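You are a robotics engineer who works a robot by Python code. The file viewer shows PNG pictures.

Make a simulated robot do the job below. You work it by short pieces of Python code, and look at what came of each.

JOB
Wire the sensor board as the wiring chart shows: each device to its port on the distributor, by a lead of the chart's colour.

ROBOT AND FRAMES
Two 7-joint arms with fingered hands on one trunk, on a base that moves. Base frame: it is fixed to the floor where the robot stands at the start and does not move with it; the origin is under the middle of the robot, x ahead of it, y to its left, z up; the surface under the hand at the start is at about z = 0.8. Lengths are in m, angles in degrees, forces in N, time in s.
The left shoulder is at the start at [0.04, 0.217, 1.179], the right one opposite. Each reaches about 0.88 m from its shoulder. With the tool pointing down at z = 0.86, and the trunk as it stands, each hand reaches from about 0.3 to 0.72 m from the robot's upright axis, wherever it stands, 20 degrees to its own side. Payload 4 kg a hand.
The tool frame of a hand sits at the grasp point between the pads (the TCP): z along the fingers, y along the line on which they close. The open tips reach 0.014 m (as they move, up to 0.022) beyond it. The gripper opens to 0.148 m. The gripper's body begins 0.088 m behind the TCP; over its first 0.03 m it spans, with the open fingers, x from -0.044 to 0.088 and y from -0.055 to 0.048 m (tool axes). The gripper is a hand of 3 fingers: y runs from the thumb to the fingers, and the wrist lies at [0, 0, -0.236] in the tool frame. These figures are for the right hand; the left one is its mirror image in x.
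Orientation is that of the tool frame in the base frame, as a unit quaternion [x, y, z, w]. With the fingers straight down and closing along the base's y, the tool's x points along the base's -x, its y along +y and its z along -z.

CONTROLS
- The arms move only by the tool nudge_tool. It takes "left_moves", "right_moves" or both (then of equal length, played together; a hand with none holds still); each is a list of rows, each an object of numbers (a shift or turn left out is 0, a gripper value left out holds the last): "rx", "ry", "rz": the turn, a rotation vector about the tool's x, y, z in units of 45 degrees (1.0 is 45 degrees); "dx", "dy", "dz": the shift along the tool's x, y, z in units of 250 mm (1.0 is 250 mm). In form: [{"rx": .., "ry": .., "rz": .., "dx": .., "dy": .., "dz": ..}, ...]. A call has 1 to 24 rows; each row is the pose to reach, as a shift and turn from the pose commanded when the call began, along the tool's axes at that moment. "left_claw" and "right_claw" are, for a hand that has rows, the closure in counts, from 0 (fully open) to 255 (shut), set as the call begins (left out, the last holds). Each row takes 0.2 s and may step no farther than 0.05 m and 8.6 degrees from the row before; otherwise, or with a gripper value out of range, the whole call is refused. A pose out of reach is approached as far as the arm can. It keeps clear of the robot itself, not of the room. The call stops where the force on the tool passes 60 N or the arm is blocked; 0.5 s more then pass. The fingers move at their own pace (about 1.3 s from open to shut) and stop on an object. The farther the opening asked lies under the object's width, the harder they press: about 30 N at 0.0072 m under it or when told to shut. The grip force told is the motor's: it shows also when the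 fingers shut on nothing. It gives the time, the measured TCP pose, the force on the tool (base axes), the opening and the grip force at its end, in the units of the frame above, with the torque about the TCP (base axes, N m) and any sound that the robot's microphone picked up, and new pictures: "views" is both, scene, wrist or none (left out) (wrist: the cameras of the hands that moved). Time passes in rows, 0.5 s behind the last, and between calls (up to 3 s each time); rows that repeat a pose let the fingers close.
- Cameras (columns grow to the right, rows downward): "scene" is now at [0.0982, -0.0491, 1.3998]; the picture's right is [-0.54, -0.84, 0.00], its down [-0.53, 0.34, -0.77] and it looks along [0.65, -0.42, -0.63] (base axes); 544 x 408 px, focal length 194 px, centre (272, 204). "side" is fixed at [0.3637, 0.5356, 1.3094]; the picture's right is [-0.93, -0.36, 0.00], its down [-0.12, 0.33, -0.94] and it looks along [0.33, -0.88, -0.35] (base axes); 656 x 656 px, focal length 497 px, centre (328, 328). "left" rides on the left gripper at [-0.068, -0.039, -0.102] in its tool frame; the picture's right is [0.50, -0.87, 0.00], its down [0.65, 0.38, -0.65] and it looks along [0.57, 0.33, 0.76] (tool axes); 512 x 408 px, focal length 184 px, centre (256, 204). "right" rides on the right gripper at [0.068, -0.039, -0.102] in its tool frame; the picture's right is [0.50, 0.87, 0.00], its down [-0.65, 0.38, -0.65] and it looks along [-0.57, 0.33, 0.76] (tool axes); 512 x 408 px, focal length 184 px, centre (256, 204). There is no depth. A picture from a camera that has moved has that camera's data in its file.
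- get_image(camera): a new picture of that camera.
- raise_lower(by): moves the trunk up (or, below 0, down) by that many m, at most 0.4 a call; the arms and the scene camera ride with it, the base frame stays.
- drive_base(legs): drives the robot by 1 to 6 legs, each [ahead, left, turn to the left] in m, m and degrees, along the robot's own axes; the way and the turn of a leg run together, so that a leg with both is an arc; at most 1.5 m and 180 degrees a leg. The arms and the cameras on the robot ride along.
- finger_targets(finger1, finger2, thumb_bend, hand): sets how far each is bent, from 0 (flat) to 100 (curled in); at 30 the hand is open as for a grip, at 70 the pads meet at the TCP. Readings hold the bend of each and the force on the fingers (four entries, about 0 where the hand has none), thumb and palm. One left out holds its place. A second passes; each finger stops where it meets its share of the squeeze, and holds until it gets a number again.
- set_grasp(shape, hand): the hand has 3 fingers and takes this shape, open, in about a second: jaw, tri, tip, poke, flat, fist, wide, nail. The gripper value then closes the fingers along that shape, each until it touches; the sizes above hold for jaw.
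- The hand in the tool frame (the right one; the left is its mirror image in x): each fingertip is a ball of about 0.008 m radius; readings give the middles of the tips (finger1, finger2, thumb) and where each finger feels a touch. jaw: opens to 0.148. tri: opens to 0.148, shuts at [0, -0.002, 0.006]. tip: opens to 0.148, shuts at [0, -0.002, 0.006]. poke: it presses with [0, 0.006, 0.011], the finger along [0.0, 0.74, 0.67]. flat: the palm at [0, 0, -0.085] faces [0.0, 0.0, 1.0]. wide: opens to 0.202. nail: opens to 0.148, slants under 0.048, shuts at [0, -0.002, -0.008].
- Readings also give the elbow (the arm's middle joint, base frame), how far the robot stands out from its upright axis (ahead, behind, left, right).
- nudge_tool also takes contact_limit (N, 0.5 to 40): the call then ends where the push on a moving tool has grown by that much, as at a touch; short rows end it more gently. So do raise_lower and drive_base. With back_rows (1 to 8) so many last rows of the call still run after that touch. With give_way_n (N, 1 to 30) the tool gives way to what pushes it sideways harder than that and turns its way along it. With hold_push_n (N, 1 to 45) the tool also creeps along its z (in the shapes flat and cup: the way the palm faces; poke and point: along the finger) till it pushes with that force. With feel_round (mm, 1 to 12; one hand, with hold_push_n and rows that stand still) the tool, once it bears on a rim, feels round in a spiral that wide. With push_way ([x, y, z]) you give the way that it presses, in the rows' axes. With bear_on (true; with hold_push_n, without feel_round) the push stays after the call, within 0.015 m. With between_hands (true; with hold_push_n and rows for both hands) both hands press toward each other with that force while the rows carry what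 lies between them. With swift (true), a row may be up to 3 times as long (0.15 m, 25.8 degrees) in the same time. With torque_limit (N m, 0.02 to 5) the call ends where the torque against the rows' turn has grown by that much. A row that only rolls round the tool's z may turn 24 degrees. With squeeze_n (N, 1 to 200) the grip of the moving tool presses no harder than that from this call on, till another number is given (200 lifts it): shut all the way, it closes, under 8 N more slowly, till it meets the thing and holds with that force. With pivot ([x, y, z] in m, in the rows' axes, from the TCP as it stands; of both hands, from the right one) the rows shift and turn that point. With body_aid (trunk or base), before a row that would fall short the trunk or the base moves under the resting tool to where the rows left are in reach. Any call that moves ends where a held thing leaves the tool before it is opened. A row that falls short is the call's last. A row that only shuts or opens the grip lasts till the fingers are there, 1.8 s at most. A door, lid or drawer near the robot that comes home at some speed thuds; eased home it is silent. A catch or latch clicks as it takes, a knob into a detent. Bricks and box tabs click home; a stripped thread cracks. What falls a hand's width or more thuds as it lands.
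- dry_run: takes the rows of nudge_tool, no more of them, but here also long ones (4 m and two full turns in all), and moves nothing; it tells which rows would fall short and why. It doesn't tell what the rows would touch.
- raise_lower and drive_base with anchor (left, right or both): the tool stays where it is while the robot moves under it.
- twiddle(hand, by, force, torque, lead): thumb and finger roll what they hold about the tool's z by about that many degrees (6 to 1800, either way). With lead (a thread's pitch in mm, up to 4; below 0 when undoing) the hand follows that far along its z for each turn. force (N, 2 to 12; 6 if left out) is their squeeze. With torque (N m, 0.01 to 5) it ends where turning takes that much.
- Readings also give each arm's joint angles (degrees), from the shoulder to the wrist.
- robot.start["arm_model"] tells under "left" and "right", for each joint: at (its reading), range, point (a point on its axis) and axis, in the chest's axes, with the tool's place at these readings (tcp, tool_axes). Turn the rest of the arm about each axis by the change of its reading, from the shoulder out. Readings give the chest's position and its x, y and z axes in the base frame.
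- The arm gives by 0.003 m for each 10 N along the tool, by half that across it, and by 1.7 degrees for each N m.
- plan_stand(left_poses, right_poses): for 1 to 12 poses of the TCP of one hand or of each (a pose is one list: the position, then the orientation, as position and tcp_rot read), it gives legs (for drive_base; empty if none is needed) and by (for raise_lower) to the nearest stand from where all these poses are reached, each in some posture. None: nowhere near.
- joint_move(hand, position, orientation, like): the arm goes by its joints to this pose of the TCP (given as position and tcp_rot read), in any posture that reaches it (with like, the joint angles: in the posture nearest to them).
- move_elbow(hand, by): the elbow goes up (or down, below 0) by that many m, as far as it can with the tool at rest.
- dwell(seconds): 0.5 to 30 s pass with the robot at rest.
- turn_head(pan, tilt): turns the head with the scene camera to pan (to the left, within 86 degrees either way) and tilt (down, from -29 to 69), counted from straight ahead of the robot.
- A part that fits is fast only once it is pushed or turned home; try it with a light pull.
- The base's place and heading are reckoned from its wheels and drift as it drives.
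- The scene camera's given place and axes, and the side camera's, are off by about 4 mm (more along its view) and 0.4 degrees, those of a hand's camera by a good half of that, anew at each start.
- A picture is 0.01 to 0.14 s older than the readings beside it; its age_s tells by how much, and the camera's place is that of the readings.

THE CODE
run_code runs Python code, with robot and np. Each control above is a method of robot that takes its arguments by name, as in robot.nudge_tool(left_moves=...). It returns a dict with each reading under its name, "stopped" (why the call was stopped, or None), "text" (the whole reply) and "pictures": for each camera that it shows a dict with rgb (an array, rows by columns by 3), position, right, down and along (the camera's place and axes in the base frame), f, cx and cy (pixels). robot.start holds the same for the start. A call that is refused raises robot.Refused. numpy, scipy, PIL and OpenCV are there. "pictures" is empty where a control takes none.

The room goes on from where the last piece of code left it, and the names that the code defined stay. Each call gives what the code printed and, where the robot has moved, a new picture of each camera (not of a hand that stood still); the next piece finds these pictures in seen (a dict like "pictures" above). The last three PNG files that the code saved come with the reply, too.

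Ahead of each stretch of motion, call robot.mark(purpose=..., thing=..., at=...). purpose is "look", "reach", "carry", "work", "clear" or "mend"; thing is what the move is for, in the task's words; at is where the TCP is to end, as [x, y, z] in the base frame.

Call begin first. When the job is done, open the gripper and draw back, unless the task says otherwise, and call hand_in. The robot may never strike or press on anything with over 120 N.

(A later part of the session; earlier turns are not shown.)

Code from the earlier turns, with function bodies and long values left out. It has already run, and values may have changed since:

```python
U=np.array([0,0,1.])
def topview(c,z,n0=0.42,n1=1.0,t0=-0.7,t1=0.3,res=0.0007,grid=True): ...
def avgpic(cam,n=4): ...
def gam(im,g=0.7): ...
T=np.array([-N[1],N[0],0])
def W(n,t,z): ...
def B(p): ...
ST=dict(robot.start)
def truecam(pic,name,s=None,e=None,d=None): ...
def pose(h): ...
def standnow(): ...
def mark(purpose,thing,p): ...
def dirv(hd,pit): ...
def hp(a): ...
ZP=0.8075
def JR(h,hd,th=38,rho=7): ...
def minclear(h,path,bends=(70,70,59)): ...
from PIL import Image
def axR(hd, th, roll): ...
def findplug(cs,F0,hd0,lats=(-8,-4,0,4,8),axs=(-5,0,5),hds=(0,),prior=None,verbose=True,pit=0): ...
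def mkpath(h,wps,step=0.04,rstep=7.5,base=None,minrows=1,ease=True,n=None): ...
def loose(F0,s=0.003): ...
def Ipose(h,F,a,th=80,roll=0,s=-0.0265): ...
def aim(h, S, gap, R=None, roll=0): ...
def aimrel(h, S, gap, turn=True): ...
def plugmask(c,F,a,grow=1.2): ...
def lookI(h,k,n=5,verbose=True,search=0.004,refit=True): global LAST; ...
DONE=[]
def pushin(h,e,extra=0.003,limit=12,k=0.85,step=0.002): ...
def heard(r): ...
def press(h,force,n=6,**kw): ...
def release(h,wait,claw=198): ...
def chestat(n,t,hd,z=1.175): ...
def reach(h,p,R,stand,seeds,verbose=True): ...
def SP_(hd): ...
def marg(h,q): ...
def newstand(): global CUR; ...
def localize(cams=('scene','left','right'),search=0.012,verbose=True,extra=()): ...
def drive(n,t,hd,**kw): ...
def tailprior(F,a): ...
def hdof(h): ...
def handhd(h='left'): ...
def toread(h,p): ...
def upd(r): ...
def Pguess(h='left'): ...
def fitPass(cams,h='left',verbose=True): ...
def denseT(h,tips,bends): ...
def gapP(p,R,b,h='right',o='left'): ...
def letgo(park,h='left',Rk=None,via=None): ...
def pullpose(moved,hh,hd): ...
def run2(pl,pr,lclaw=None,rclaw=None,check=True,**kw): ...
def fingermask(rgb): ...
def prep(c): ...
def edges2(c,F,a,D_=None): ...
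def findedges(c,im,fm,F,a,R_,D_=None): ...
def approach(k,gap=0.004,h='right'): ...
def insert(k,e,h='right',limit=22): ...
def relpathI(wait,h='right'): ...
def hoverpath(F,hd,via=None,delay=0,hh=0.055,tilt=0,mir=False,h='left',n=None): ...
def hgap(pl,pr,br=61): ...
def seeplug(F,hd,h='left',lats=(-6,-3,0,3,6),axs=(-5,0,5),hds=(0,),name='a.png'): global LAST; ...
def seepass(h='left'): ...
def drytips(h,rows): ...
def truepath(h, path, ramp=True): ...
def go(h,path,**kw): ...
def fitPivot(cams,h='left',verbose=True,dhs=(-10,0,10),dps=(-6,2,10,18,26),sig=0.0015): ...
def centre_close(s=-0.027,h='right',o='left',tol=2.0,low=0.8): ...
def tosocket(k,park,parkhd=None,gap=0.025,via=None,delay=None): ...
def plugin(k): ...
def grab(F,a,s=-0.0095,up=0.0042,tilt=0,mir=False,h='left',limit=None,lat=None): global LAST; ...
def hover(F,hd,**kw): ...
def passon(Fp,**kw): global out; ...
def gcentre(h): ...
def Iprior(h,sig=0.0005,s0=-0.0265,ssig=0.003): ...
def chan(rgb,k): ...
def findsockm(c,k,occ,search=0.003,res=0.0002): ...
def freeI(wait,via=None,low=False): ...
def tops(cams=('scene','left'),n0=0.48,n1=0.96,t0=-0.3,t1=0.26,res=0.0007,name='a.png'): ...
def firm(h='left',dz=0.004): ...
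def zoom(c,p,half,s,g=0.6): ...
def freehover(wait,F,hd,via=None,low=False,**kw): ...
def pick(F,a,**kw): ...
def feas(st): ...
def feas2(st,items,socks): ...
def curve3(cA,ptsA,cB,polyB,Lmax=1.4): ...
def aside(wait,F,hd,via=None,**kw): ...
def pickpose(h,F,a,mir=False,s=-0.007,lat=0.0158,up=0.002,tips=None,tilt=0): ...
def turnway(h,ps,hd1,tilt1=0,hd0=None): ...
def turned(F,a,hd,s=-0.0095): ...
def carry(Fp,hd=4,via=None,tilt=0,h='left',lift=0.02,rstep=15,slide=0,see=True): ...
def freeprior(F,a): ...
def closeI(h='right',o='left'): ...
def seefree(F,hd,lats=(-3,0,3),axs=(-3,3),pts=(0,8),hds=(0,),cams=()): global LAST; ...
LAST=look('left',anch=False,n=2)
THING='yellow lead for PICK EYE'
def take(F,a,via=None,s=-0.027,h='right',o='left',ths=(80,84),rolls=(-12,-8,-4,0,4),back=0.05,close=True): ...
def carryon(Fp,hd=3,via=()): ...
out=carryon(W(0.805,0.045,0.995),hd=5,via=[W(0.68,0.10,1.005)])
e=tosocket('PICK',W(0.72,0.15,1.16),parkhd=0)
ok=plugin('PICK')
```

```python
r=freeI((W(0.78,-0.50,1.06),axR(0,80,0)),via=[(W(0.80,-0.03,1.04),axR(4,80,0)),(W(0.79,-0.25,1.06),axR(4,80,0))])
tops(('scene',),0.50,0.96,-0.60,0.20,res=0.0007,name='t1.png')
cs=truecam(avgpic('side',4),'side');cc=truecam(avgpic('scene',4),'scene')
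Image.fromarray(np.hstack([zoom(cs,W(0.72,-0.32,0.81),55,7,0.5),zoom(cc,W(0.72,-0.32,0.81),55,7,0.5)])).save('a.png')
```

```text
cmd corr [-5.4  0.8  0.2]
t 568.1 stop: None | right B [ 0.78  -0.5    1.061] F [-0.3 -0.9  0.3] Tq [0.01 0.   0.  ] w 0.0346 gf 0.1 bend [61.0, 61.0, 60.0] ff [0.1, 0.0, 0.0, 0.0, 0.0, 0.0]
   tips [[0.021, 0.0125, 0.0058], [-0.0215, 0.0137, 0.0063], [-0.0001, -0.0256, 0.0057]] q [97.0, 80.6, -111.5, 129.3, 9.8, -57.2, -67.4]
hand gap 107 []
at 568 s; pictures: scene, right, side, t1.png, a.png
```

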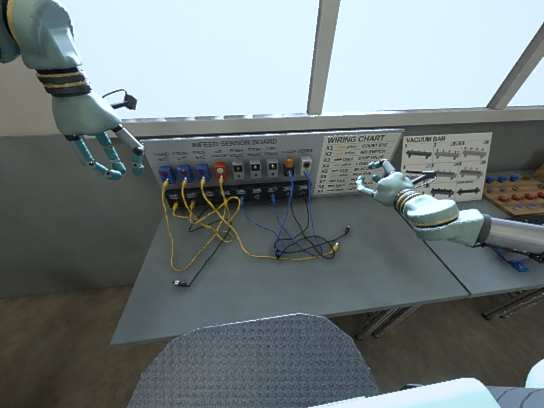

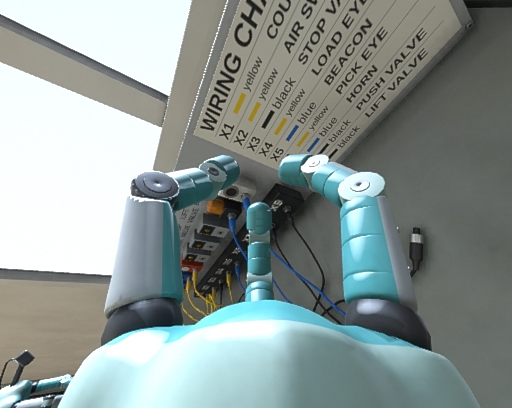

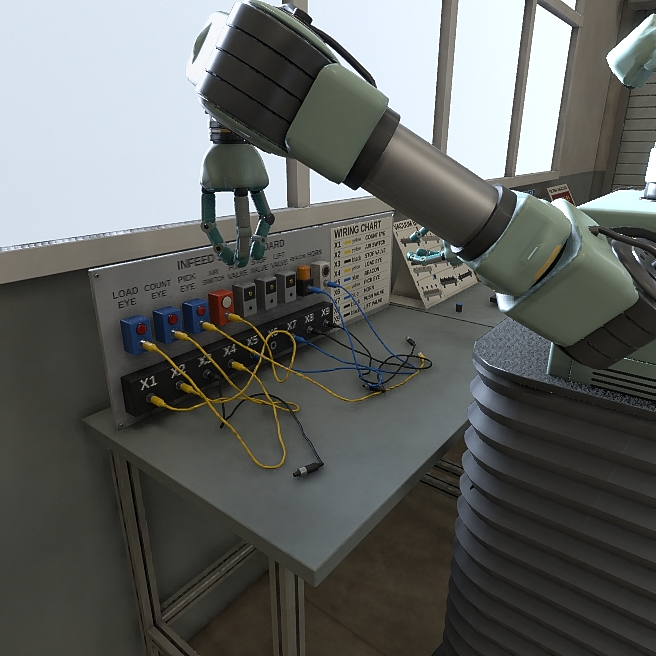

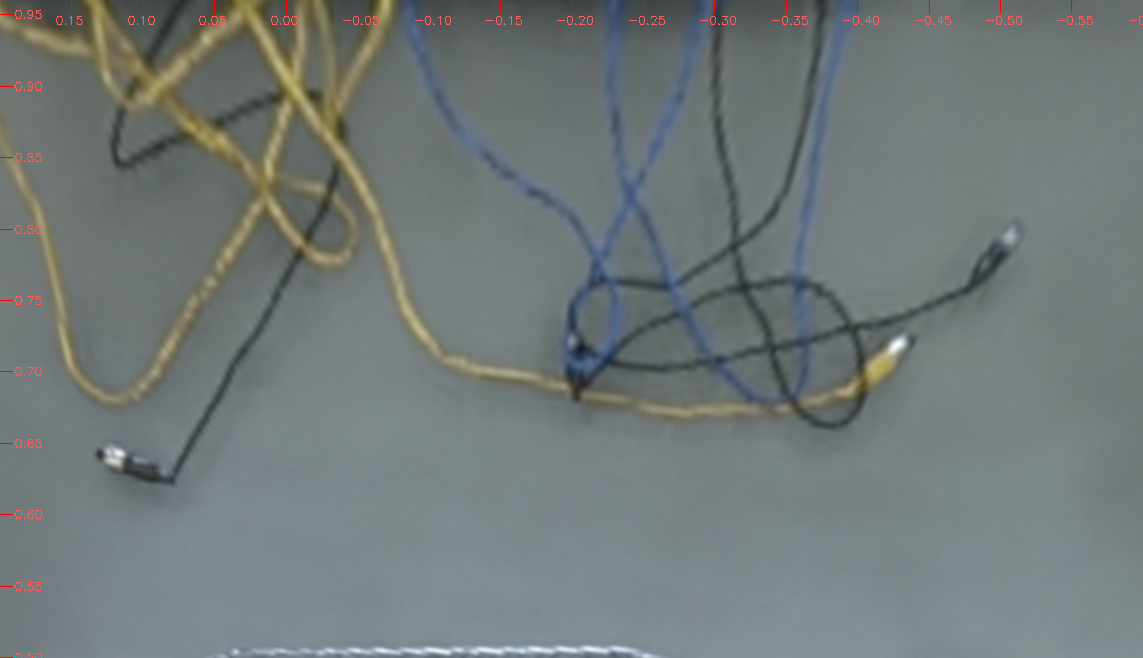

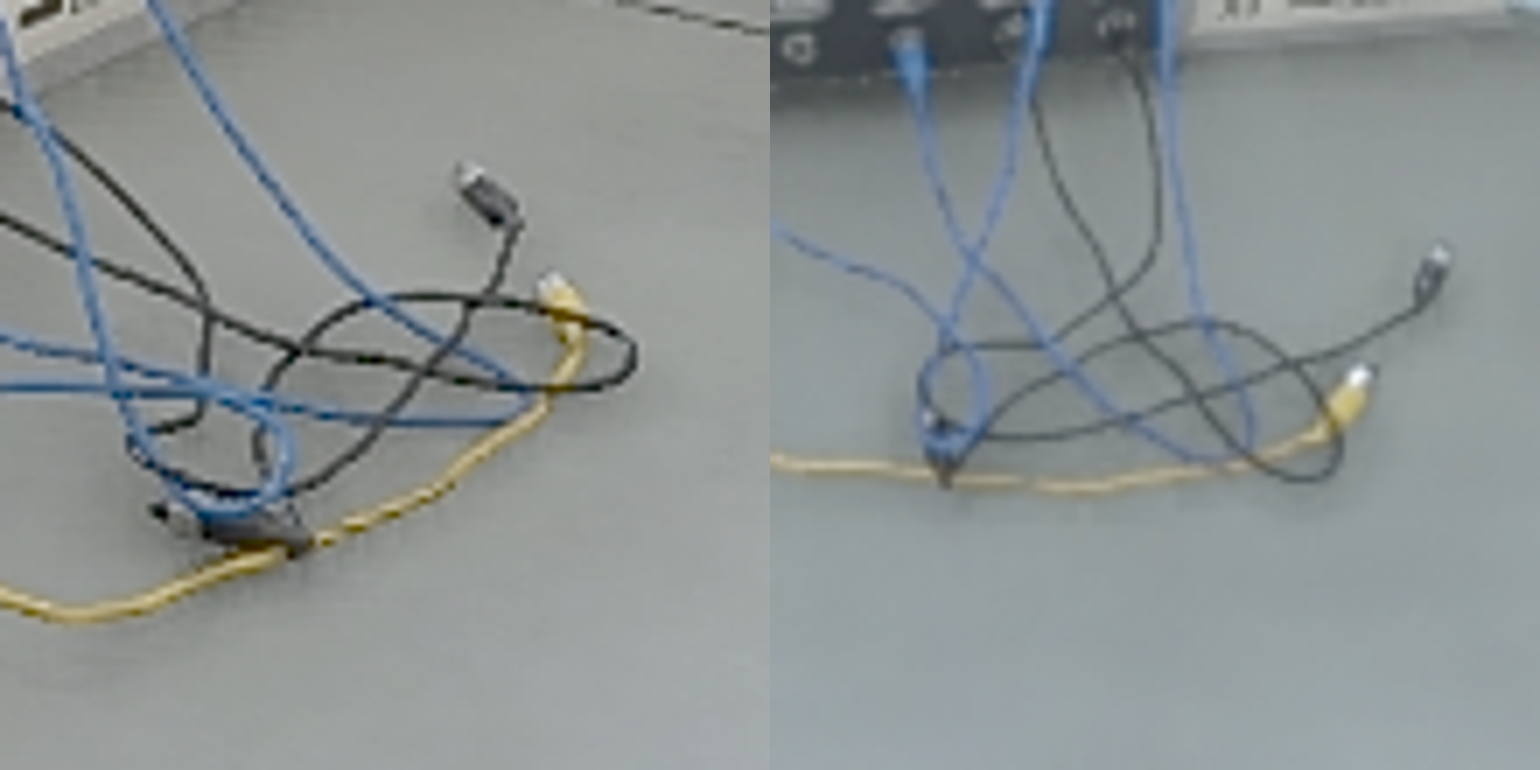

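```python
THING='yellow lead for X6'
it={'Y4b':(0.722,-0.435,-45,0),'K2a':(0.725,-0.2,10,0),'K1a':(0.64,0.125,78,0)}
for st in [(0.213,-0.24,-3,1.16),(0.213,-0.235,-4,1.16),(0.213,-0.25,-2,1.16)]:feas2(st,it,['X6','STOP','PUSH'])
mark('reach',THING,W(0.725,-0.42,0.82))
r=drive(0.212,-0.24,-3)
pics=localize(cams=('scene','left','right'))
c,Rc=standnow();print(B(c),hp(Rc[:,0]),B(pose('left')[0]),handhd('left'),B(pose('right')[0]))
cc=truecam(pics['scene'],'scene');cs=truecam(avgpic('side',3),'side')
F,a=findplug([cc,cs],W(0.722,-0.435,ZP),-45,lats=(-4,0,4),axs=(-5,0,5));hd=hp(a)[0]
if abs(hd+45)<14:
    r=hover(F*[1,1,0]+ZP*U,hd,hh=0.06)
    if r and not r['stopped']:
        F1,a1=seefree(F*[1,1,0]+ZP*U,hd,hds=(-5,5),cams=[truecam(avgpic('side',3),'side')],pts=(0,))
        Image.fromarray(gam(topview(LAST,0.803,0.62,0.80,-0.50,-0.30,0.00025),0.6)).save('b.png')
```

```text
(0.213, -0.24, -3, 1.16) Y4b:6(0.613) K2a:42(0.486) K1a:27(0.399) X6:13 STOP:17 PUSH:5
(0.213, -0.235, -4, 1.16) Y4b:6(0.613) K2a:42(0.484) K1a:26(0.394) X6:13 STOP:17 PUSH:5
(0.213, -0.25, -2, 1.16) Y4b:6(0.610) K2a:42(0.487) K1a:29(0.405) X6:13 STOP:17 PUSH:5
stop None chest [ 0.214 -0.241  1.165] hd -2.7 []
drift [ -5.6   8.  -15.8] change [ 0.5 -0.7  1.4] sd [1.3 5.2 7. ] rms 0.24
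s:X6(0.88 0.0 0.6) s:PUSH(0.98 -0.2 0.2) s:STOP(0.95 -0.2 0.0) s:LIFT(0.92 0.0 -0.4) r:PUSH(0.85 0.4 -1.0) r:STOP(0.93 0.2 0.6) r:LIFT(0.92 0.4 0.4)
[ 0.215 -0.242  1.164] (np.float64(-2.610578218350457), np.float64(-0.21772448614211995)) [ 0.73  -0.004  1.161] -2.996147840694947 [ 0.754 -0.655  1.06 ]
fit F [ 0.717 -0.426  0.809] hd -38.4 pit -1.9 k 0.85 score 67.2/106 sd [0.7 0.8 0.6] [1.2 1. ] prior [ 1.3 -1.7 -0.9]
rows 13 hand gap 104 {'dist': 188.8, 'dev': 179.6, 'plate': 208.1, 'table': 70.3}
cmd corr [-0.1 -1.6 -0.8]
t 574.3 stop: None | left B [ 0.718 -0.41   0.876] F [-0.4 -0.3  0.2] Tq [0.01 0.03 0.04] w 0.0234 gf 0.0 bend [69.0, 69.0, 57.0] ff [0.0, 0.0, 0.0, 0.0, 0.1, 0.0]
   tips [[-0.0093, 0.0052, 0.0057], [0.0082, 0.0047, 0.0059], [0.0002, -0.0322, 0.0066]] q [93.8, -14.3, -109.3, 57.6, -102.3, 89.3, -82.6]
fit F [ 715.7 -429.1  808.1] hd -47.7 pit -10.7 score 73.1/136 sd [0.2 0.3 0.5] [0.4 1. ] prior [ 1.  -0.7]
at 574 s; pictures: scene, right, left, side, a.png, b.png
```

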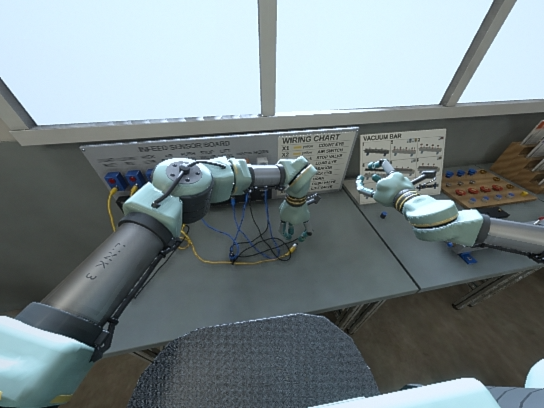

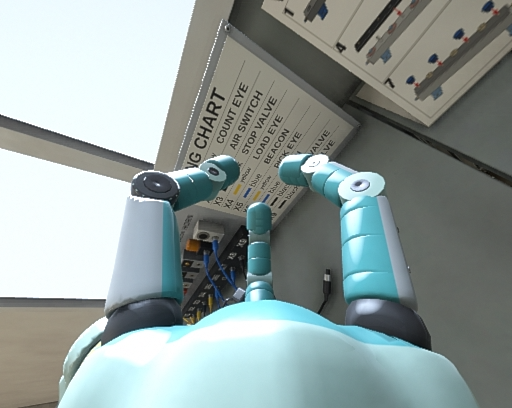

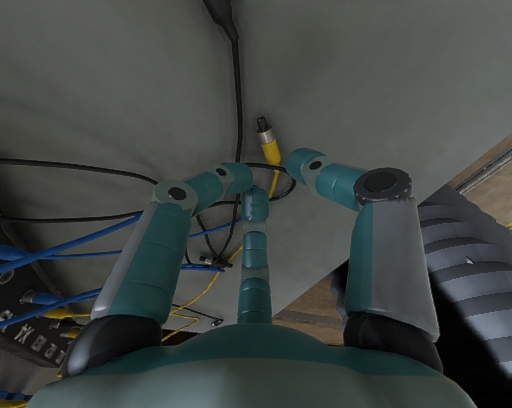

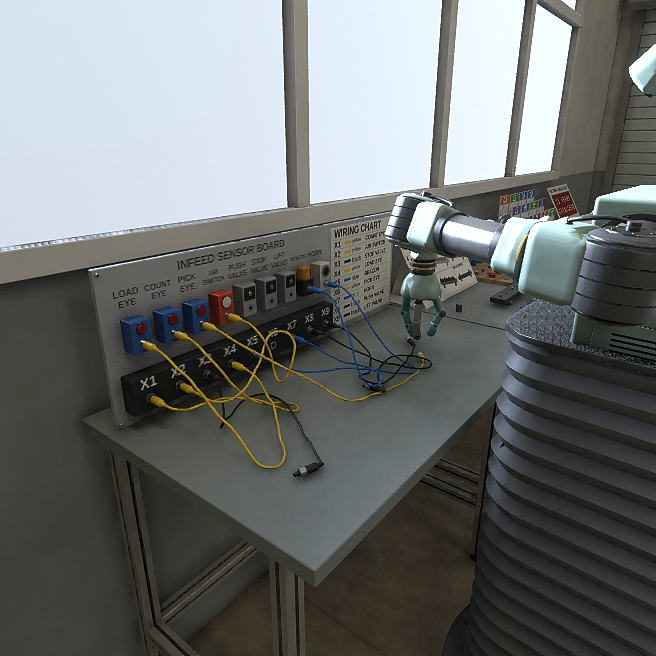

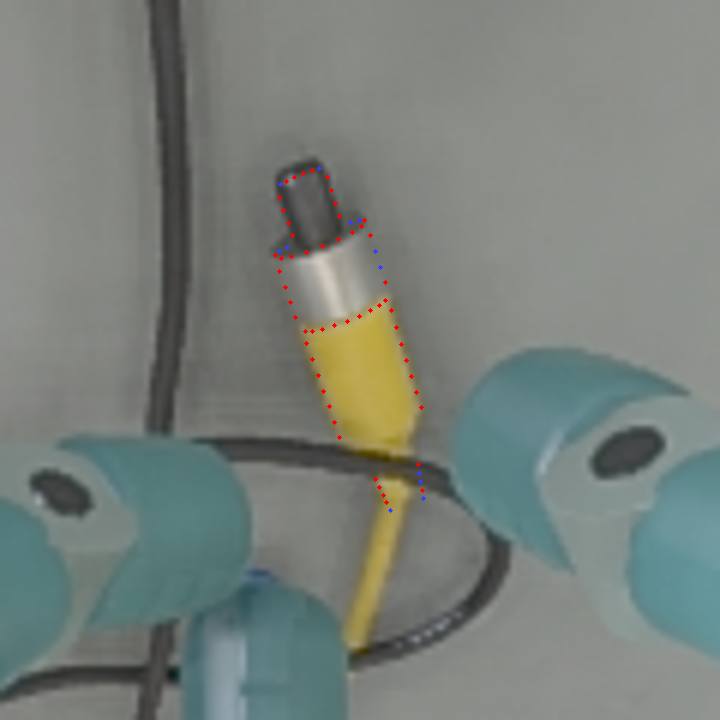

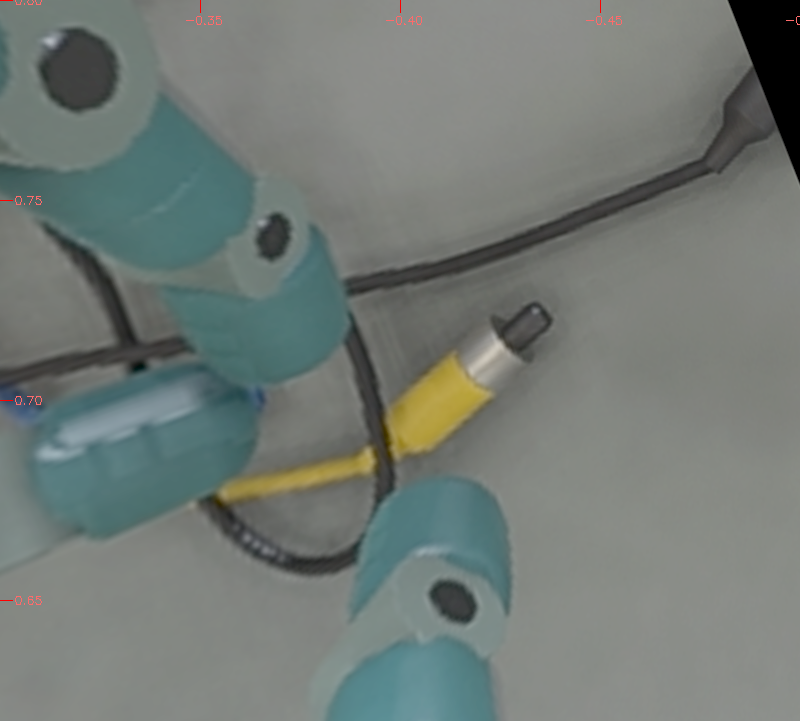

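```python
F1,a1=seeplug(F1*[1,1,0]+ZP*U,-47,lats=(-2,0,2),axs=(-2,0,2))
ok=pick(F1,a1,up=0.0042);print(B(pose('left')[0]))
```

```text
fit F [ 716.3 -429.5  807.7] hd -48.5 pit 0.3 score 42.6/68 sd [0.2 0.3 0.8] [0.4 1. ] prior [0.3 0.2]
cmd corr [ 0.8 -0.2  0.5]
t 575.6 stop: None | left B [ 0.722 -0.413  0.817] F [0.3 0.1 2.2] Tq [ 0.02 -0.   -0.01] w 0.0234 gf 0.0 bend [69.0, 69.0, 57.0] ff [0.1, 0.1, 0.1, 0.0, 0.0, 0.0]
   tips [[-0.0093, 0.0052, 0.0057], [0.0082, 0.0047, 0.0059], [0.0002, -0.0322, 0.0066]] q [87.3, -16.6, -112.2, 51.6, -103.3, 84.8, -93.4]
t 577.0 stop: None | left B [ 0.719 -0.415  0.819] F [ 0.2 -1.   2.3] Tq [0.02 0.03 0.04] w 0.0128 gf 6.0 bend [68.0, 69.0, 66.0] ff [4.1, 1.9, 0.0, 0.0, 6.9, 0.1]
   tips [[-0.0089, 0.0068, 0.0057], [0.0073, 0.0056, 0.0057], [0.0002, -0.02, 0.0084]] q [87.2, -16.6, -112.2, 51.7, -103.3, 84.7, -93.2]
[[-0.0094, 0.0014, 0.0093], [0.0082, 0.0006, 0.0087], [0.0004, -0.0142, 0.0087]]
pick True
[ 0.719 -0.415  0.819]
at 577 s; pictures: scene, left, side, a.png, b.png
```

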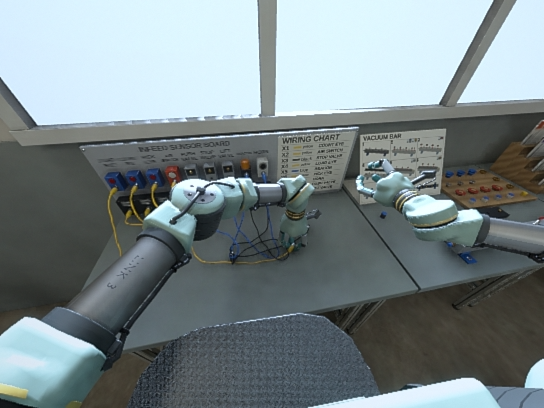

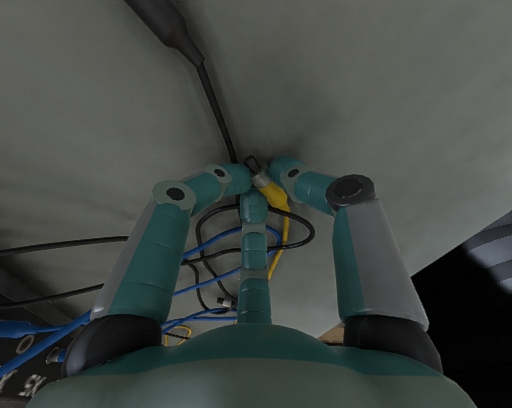

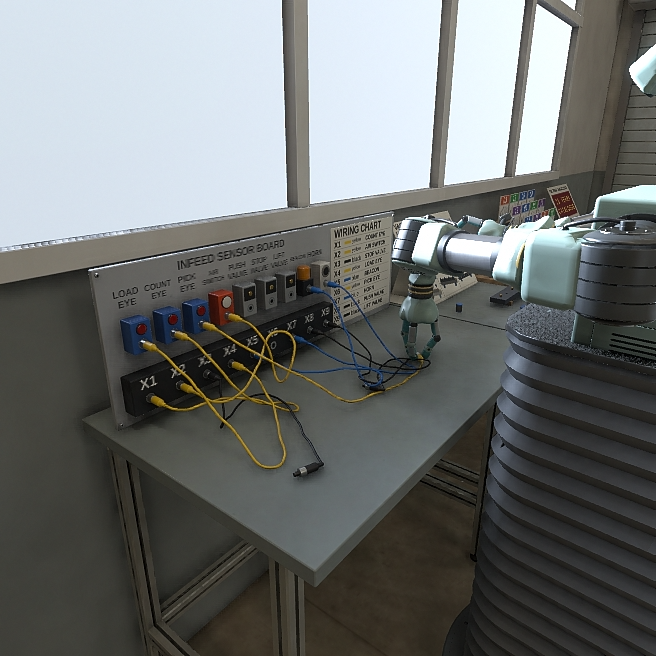

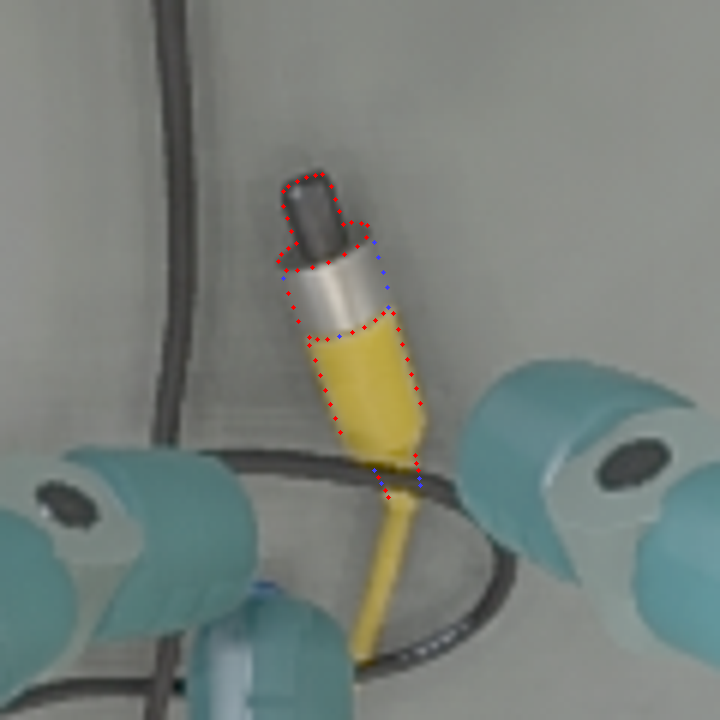

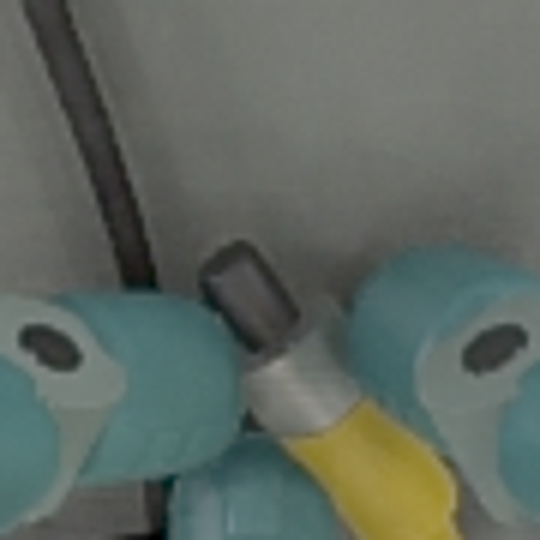

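```python
p,R=pose('left');h0=handhd('left')
def LP_(n,t,z,hd,st=None):return (W(n,t,z),JR('left',hd,0,0))+((st,) if st else ())
w=[(p+0.009*U-0.003*T,R,0.005),LP_(0.69,-0.430,0.831,-52,0.02),LP_(0.62,-0.405,0.834,-58,0.03),LP_(0.565,-0.33,0.84,-60,0.033),LP_(0.562,-0.245,0.862,-50,0.035)]
path=mkpath('left',w,step=0.035,ease=False);print(len(path),minclear('left',path))
Rp=JR('left',4,0,0);pp=W(0.80,-0.15,0.962)-Rp@np.array([-0.008,-0.006,0.0095])
w2=w+[LP_(0.615,-0.175,0.945,-28,0.04),LP_(0.71,-0.15,0.98,-8,0.04),(pp,Rp,0.035)]
path=mkpath('left',w2,step=0.04);print(len(path),minclear('left',path),hgap(path,[pose('right')]))
mark('carry',THING,pp);out=None
if len(path)<=24:
    r=go('left',path)
    if r and not r['stopped']:print(ST.get('left_touch'),heard(r));out=seepass()
```

```text
12 {'dist': 191.6, 'dev': 186.0, 'plate': 221.4, 'table': 18.8}
21 {'dist': 153.6, 'dev': 83.8, 'plate': 108.4, 'table': 16.5} 106
cmd corr [-0.8 -2.2  3.6]
t 582.0 stop: None | left B [ 0.792 -0.144  0.971] F [-0.7 -0.1 -0.5] Tq [ 0.05 -0.03  0.02] w 0.0123 gf 8.2 bend [68.0, 68.0, 66.0] ff [4.9, 3.0, 0.0, 0.0, 8.0, 0.0]
   tips [[-0.0084, 0.0072, 0.0063], [0.0102, 0.0056, 0.0059], [-0.0007, -0.0191, 0.0085]] q [106.0, 21.3, -110.2, 77.4, -100.7, 95.5, -60.7]
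[[-0.0093, 0.0006, 0.0087], [0.0093, 0.0003, 0.0081], [-0.0001, -0.0141, 0.0083]] []
fit F [ 800.8 -151.3  962.4] hd 6.1 pit 1.9 score 32.2/68 sd [0.5 0.4 1. ] [0.5 1.2] prior [-0.1 -0.6  0.8 -0.6]
[[-0.2, 13.1, 3.3], [-18.8, 12.3, 4.5], [-9.1, -12.9, 1.6]]
at 582 s; pictures: scene, left, side, c.png
```

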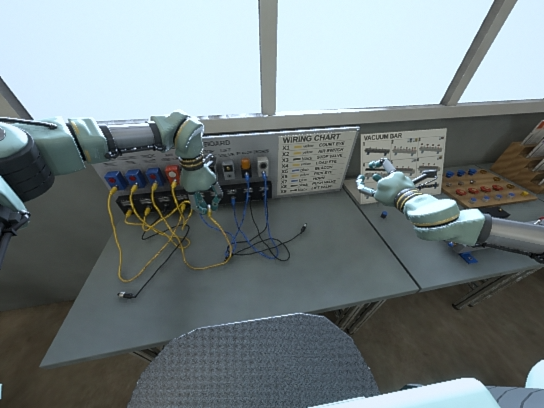

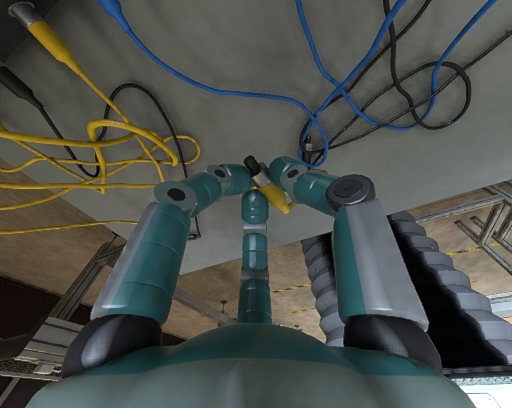

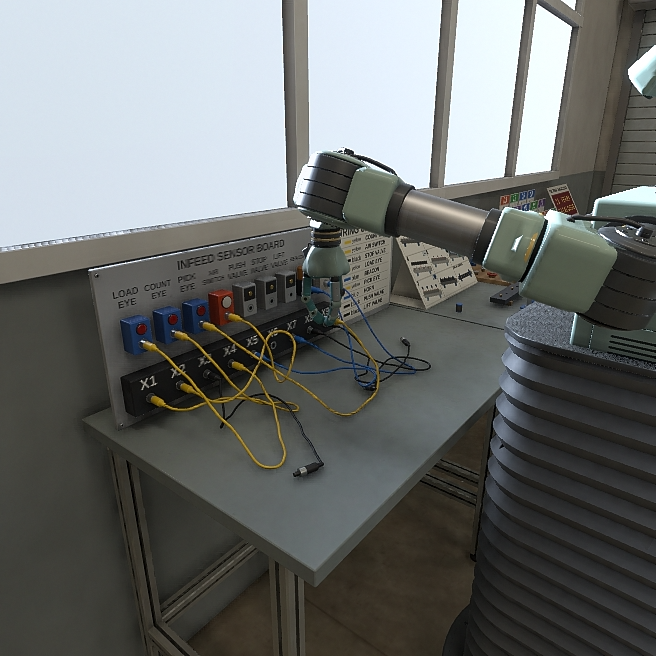

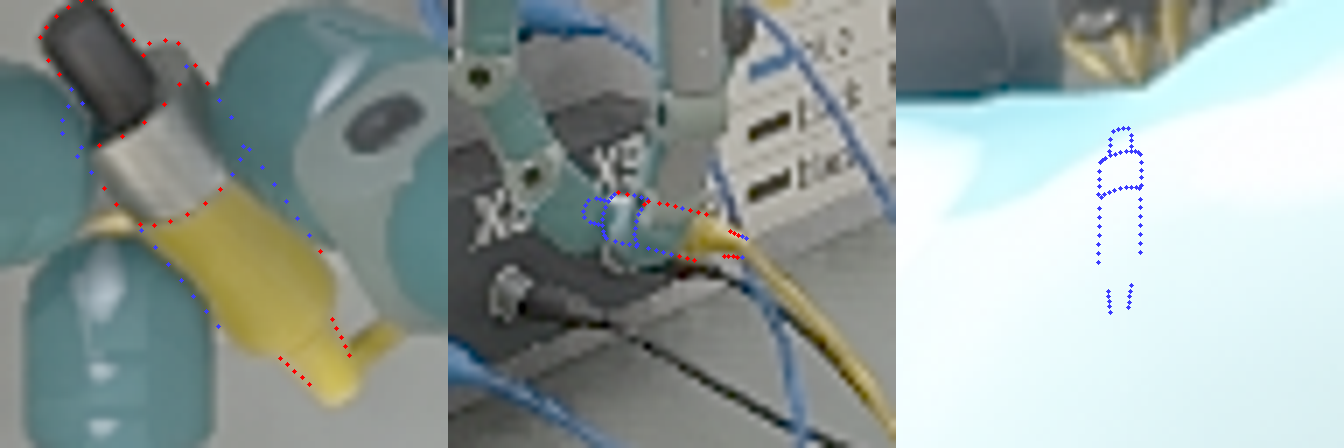

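```python
ok=take(*out,rolls=(4,8),via=[(W(0.785,-0.45,1.05),axR(4,80,0)),(W(0.75,-0.28,1.02),axR(6,80,2)),(W(0.72,-0.20,0.995),axR(6,81,4))]);print(ok)
```

```text
th,roll (80, 4) rows 16 gap 3.6 (np.float64(0.2), 41, 64)
cmd corr [ 1.3 -0.6  0.7]
t 585.7 stop: None | right B [ 0.768 -0.153  0.961] F [0.2 0.4 0. ] Tq [-0.02 -0.03 -0.03] w 0.0346 gf 0.1 bend [61.0, 61.0, 60.0] ff [0.1, 0.1, 0.0, 0.0, 0.1, 0.0]
   tips [[0.021, 0.0125, 0.0058], [-0.0215, 0.0137, 0.0063], [-0.0001, -0.0256, 0.0057]] q [72.7, 0.1, -106.1, 106.3, 30.7, -124.9, -38.9]
fit F [ 798.7 -149.9  962.7] hd 6.4 pit -0.2 score 31.9/72 sd [1.1 0.5 0.5] [0.9 0.6] prior [-0.1 -0.4  0.6  0.7]
[[-26.1, -20.1, -12.7], [-26.0, 22.3, -16.8], [-22.1, 3.6, 23.6]] mean [-24.7   1.9  -1.2]
t 587.8 stop: None | right B [ 0.769 -0.152  0.961] F [ 2.3  0.2 -0.1] Tq [-0.03  0.01  0.  ] w 0.0129 gf 25.0 bend [68.0, 68.0, 66.0] ff [21.9, 22.8, 0.0, 0.0, 23.0, 0.0]
   tips [[0.0096, 0.0054, 0.0042], [-0.01, 0.0058, 0.0049], [0.0002, -0.013, 0.0051]] q [72.8, 0.1, -106.2, 106.1, 30.6, -124.6, -38.9]
[[0.0059, 0.0043, 0.0048], [-0.0072, 0.0039, 0.0056], [0.0005, -0.0073, 0.0042]]
t 587.8 stop: None | left B [ 0.792 -0.144  0.973] F [-1.4 -0.8  0.3] Tq [ 0.    0.02 -0.03] w 0.0123 gf 7.3 bend [68.0, 68.0, 66.0] ff [3.9, 4.9, 0.0, 0.0, 6.6, 0.1]
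   tips [[-0.0084, 0.0072, 0.0063], [0.0095, 0.0061, 0.0058], [-0.0007, -0.0191, 0.0085]] q [105.9, 21.4, -110.1, 77.8, -100.9, 95.2, -60.3]
tip radii [11.  11.6 13. ]
True
at 588 s; pictures: scene, right, side, a.png
```

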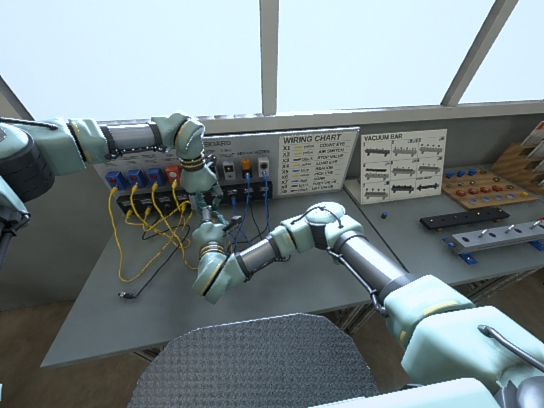

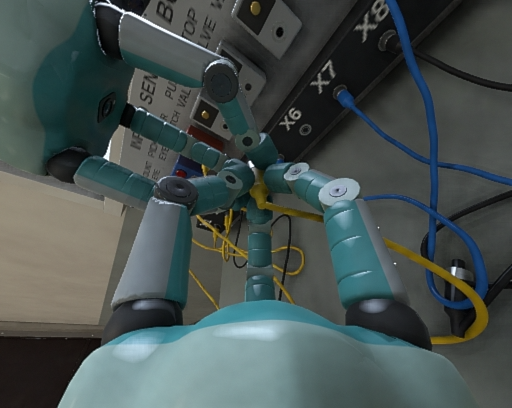

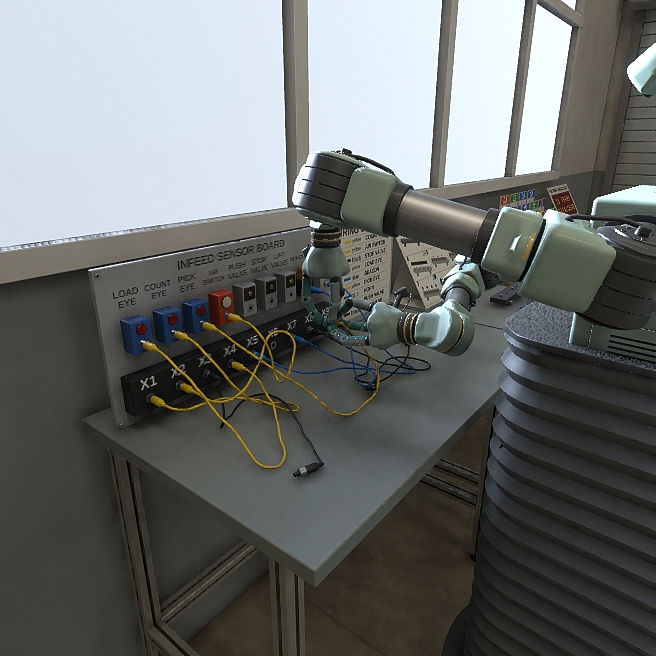

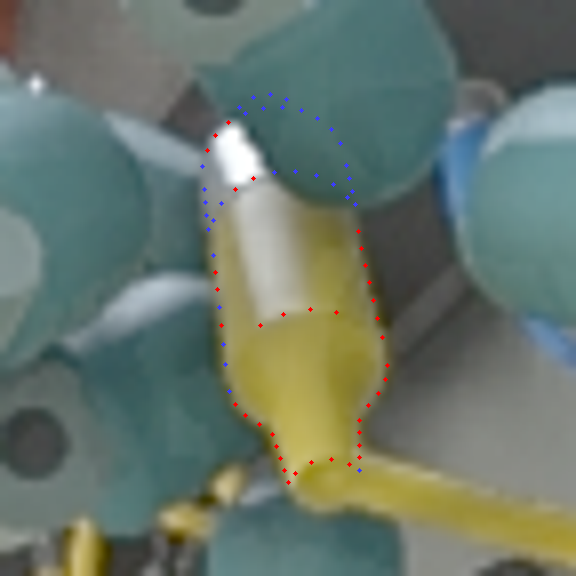

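```python
e=tosocket('X6',W(0.71,-0.08,1.13),parkhd=15);print(e)
```

```text
t 590.3 stop: stopped in row 3 (left hand): the held thing left the tool; the commanded pose is now the measured one | left B [ 0.796 -0.141  0.975] F [ 0.2 -0.4 -0.3] Tq [-0.01 -0.01  0.  ] w 0.0235 gf 0.1 bend [69.0, 69.0, 57.0] ff [0.0, 0.0, 0.0, 0.1, 0.0, 0.0]
   tips [[-0.0086, 0.0051, 0.006], [0.0085, 0.0056, 0.0052], [-0.0001, -0.0333, 0.0059]] q [106.2, 21.2, -110.3, 76.5, -100.6, 95.7, -61.7]
fit F [ 800.6 -149.8  960.9] hd 5.2 pit -0.5 score 28.5/72 sd [0.6 0.2 0.3] [0.5 0.5] prior [-1.7 -2.   0.1]
  in tool: F [ 0.5 -3.  31.8] a [ 0.026 -0.104  0.994] tip [ 0.7 -4.  41.3]
cmd corr [-0.3  2.1 -0.1]
delay 2 gap 12 {'dist': 50.6, 'dev': 88.7, 'plate': 86.6, 'table': 27.9}
t 593.3 stop: None | left B [ 0.709 -0.081  1.129] F [ 0.  -0.1  0. ] Tq [ 0.   -0.04 -0.01] w 0.0227 gf 0.0 bend [69.0, 69.0, 57.0] ff [0.0, 0.1, 0.0, 0.0, 0.1, 0.0]
   tips [[-0.0079, 0.0048, 0.0066], [0.0085, 0.0056, 0.0052], [0.0005, -0.0322, 0.0062]] q [126.4, 33.1, -109.0, 92.9, -96.2, 110.9, -53.5]
t 593.3 stop: None | right B [ 0.892 -0.154  0.86 ] F [0.5 0.5 0.7] Tq [ 0.03  0.02 -0.01] w 0.013 gf 24.8 bend [69.0, 68.0, 66.0] ff [22.0, 22.7, 0.0, 0.1, 22.7, 0.0]
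   tips [[0.0096, 0.0054, 0.0042], [-0.0113, 0.0067, 0.0047], [0.0002, -0.013, 0.0051]] q [71.0, -10.1, -119.8, 63.7, 17.9, -90.4, -36.1]
fit F [ 924.2 -153.7  860.3] hd 1.0 pit -0.9 score 24.2/72 sd [0.7 0.2 0.3] [0.5 0.5] prior [-1.7 -1.8  0. ]
  in tool: F [ 0.  -2.6 32.1] a [ 0.009 -0.087  0.996] tip [ 0.1 -3.5 41.6]
anchor X6(0.95 0.0 -0.4) PUSH(0.86 -0.2 -1.0) shift [-0.4 -0.2  0.6]
tip-socket [-25.5   1.1  -0.1] hd,pit [ 1.  -0.9]
[-25.47    1.138  -0.099]
at 593 s; pictures: scene, right, left, side, c.png, b.png
```

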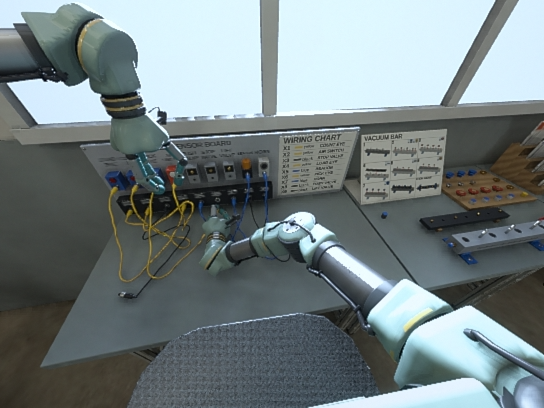

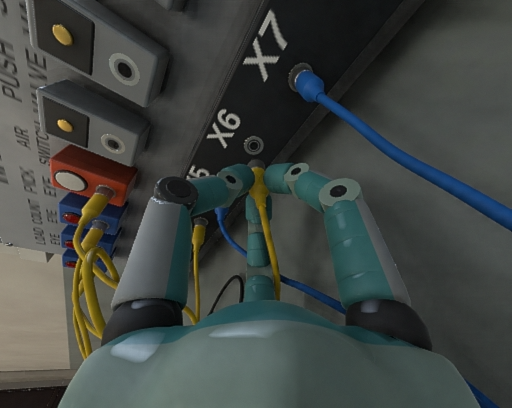

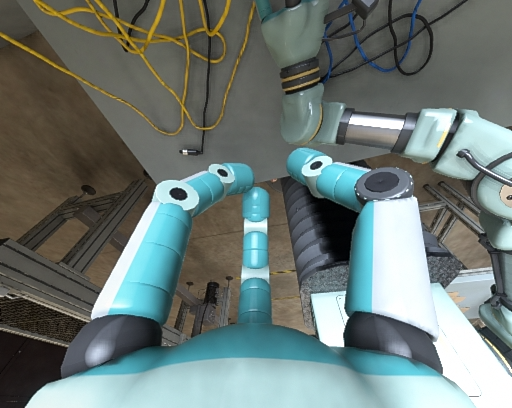

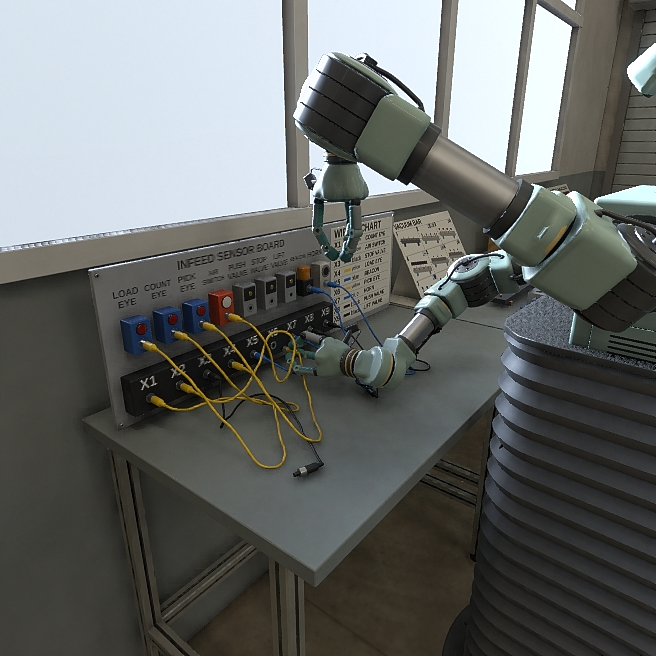

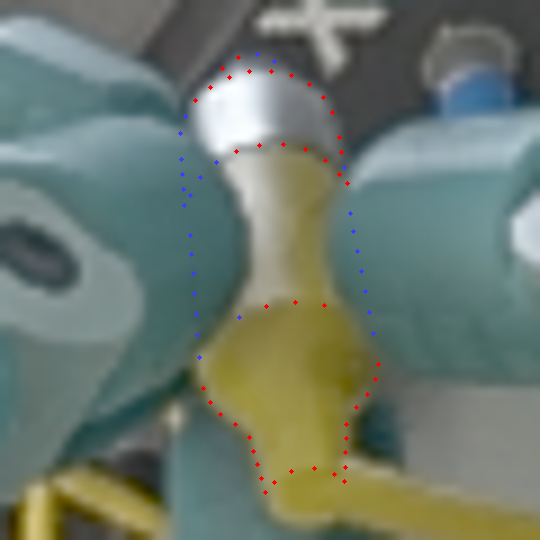

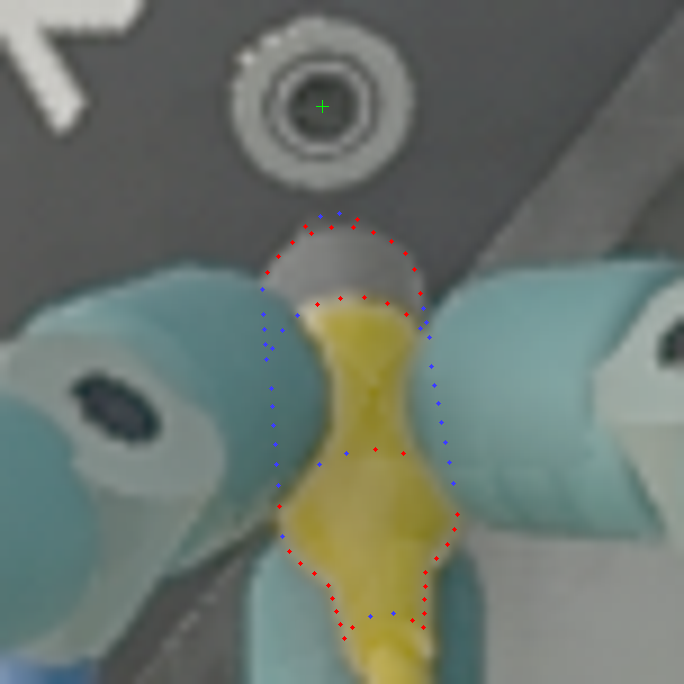

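```python
ok=plugin('X6');print(ok,DONE)
```

```text
t 594.5 stop: None | right B [ 0.912 -0.157  0.86 ] F [0.  0.  0.1] Tq [-0.01 -0.    0.  ] w 0.013 gf 25.3 bend [69.0, 68.0, 66.0] ff [22.0, 22.6, 0.0, 0.0, 22.7, 0.0]
   tips [[0.0096, 0.0054, 0.0042], [-0.0113, 0.0067, 0.0047], [0.0002, -0.013, 0.0051]] q [69.3, -12.1, -118.6, 55.2, 14.5, -84.5, -38.6]
anchor X6(0.87 0.2 0.2) shift [ 0.  -0.2 -0.2]
tip-socket [-2.7 -0.7 -0.8] hd,pit [-0.2 -0.1]
t 596.8 stop: None | right B [ 0.929 -0.153  0.86 ] F [-15.1  -1.7   0.5] Tq [ 0.01  0.03 -0.02] w 0.0134 gf 25.0 bend [69.0, 68.0, 66.0] ff [25.6, 24.3, 0.0, 0.0, 25.6, 0.0]
   tips [[0.0096, 0.0054, 0.0049], [-0.0113, 0.0067, 0.0047], [-0.0006, -0.0122, 0.0044]] q [68.4, -14.2, -118.1, 47.6, 11.6, -77.5, -40.9]
['heard: snap']
anchor X6(0.85 -0.4 0.0) shift [-0.1  0.3  0.1]
tip-socket [12.6  1.4 -1. ] hd,pit [-0.1 -0.2]
True ['X1', 'X3', 'X4', 'COUNT', 'X2', 'AIR', 'LOAD', 'X5', 'X7', 'X9', 'HORN', 'X8', 'BEACON', 'PICK', 'X6']
at 597 s; pictures: scene, right, side, a.png, b.png
```

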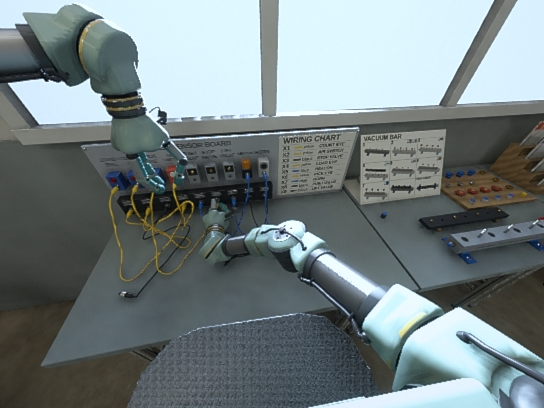

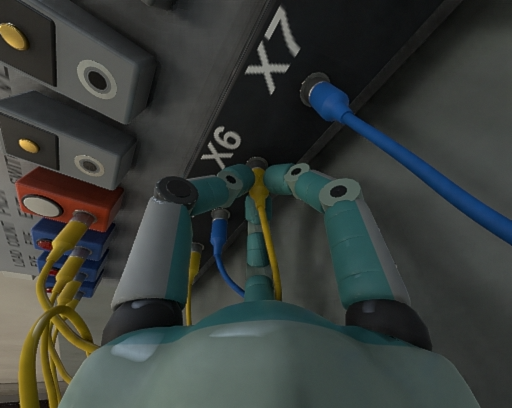

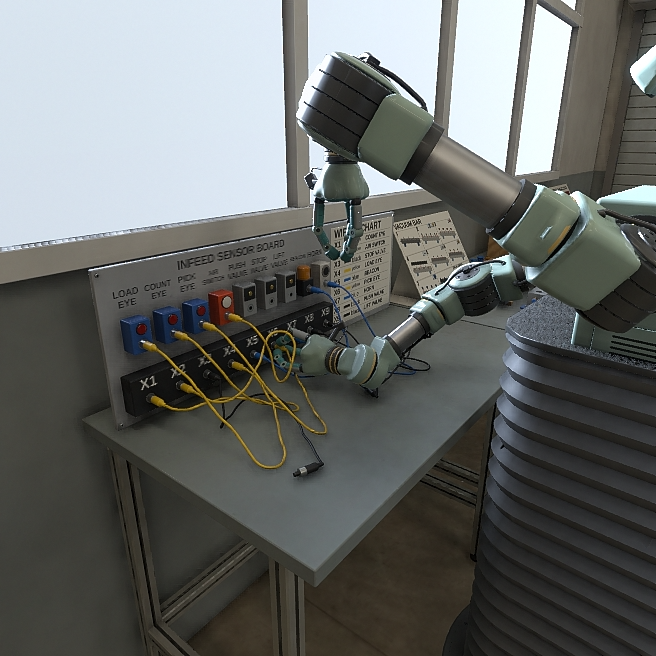

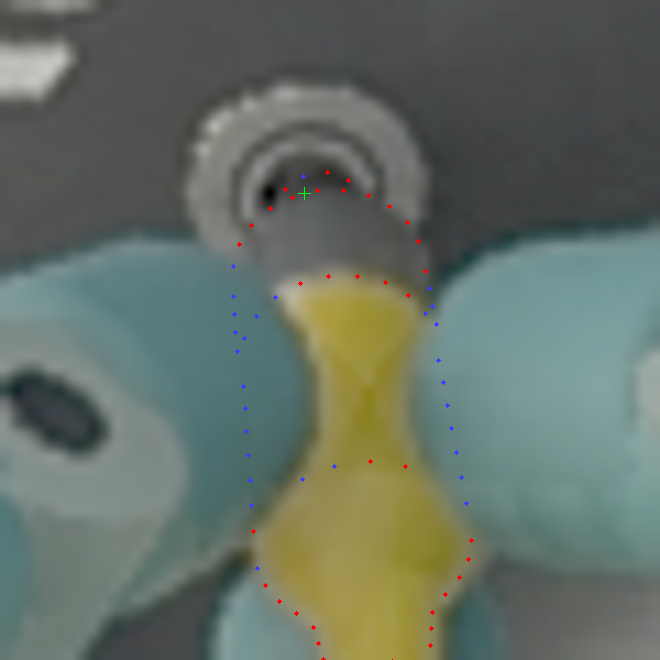

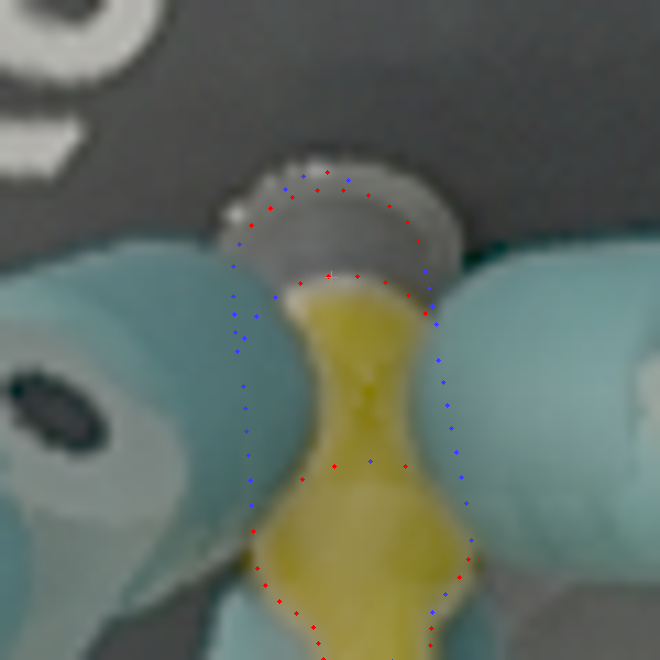

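```python
r=freeI((W(0.79,-0.47,1.05),axR(4,80,0)),via=[(W(0.80,-0.16,0.965),axR(2,80,0)),(W(0.785,-0.26,1.025),axR(4,80,0))])
tops(('scene','left'),0.56,0.92,-0.45,0.18,res=0.0009,name='t1.png')
cl=truecam(avgpic('left',5),'left');cs=truecam(avgpic('side',5),'side');cr=truecam(avgpic('right',3),'right')
Image.fromarray(np.hstack([zoom(cl,W(0.72,-0.25,0.81),55,7,0.5),zoom(cs,W(0.72,-0.25,0.81),35,11,0.5)])).save('a.png')
```

```text
cmd corr [-5.4  2.7 -0.1]
t 601.5 stop: None | right B [ 0.791 -0.471  1.05 ] F [-0.2 -1.2 -0.1] Tq [-0.02  0.02 -0.03] w 0.0331 gf 0.0 bend [61.0, 61.0, 61.0] ff [0.0, 0.0, 0.1, 0.0, 0.0, 0.1]
   tips [[0.0224, 0.0133, 0.0056], [-0.0217, 0.0117, 0.0063], [-0.0005, -0.0253, 0.0063]] q [82.2, 53.9, -96.9, 132.7, 20.3, -85.9, -61.0]
hand gap 85 []
at 602 s; pictures: scene, right, side, t1.png, a.png
```

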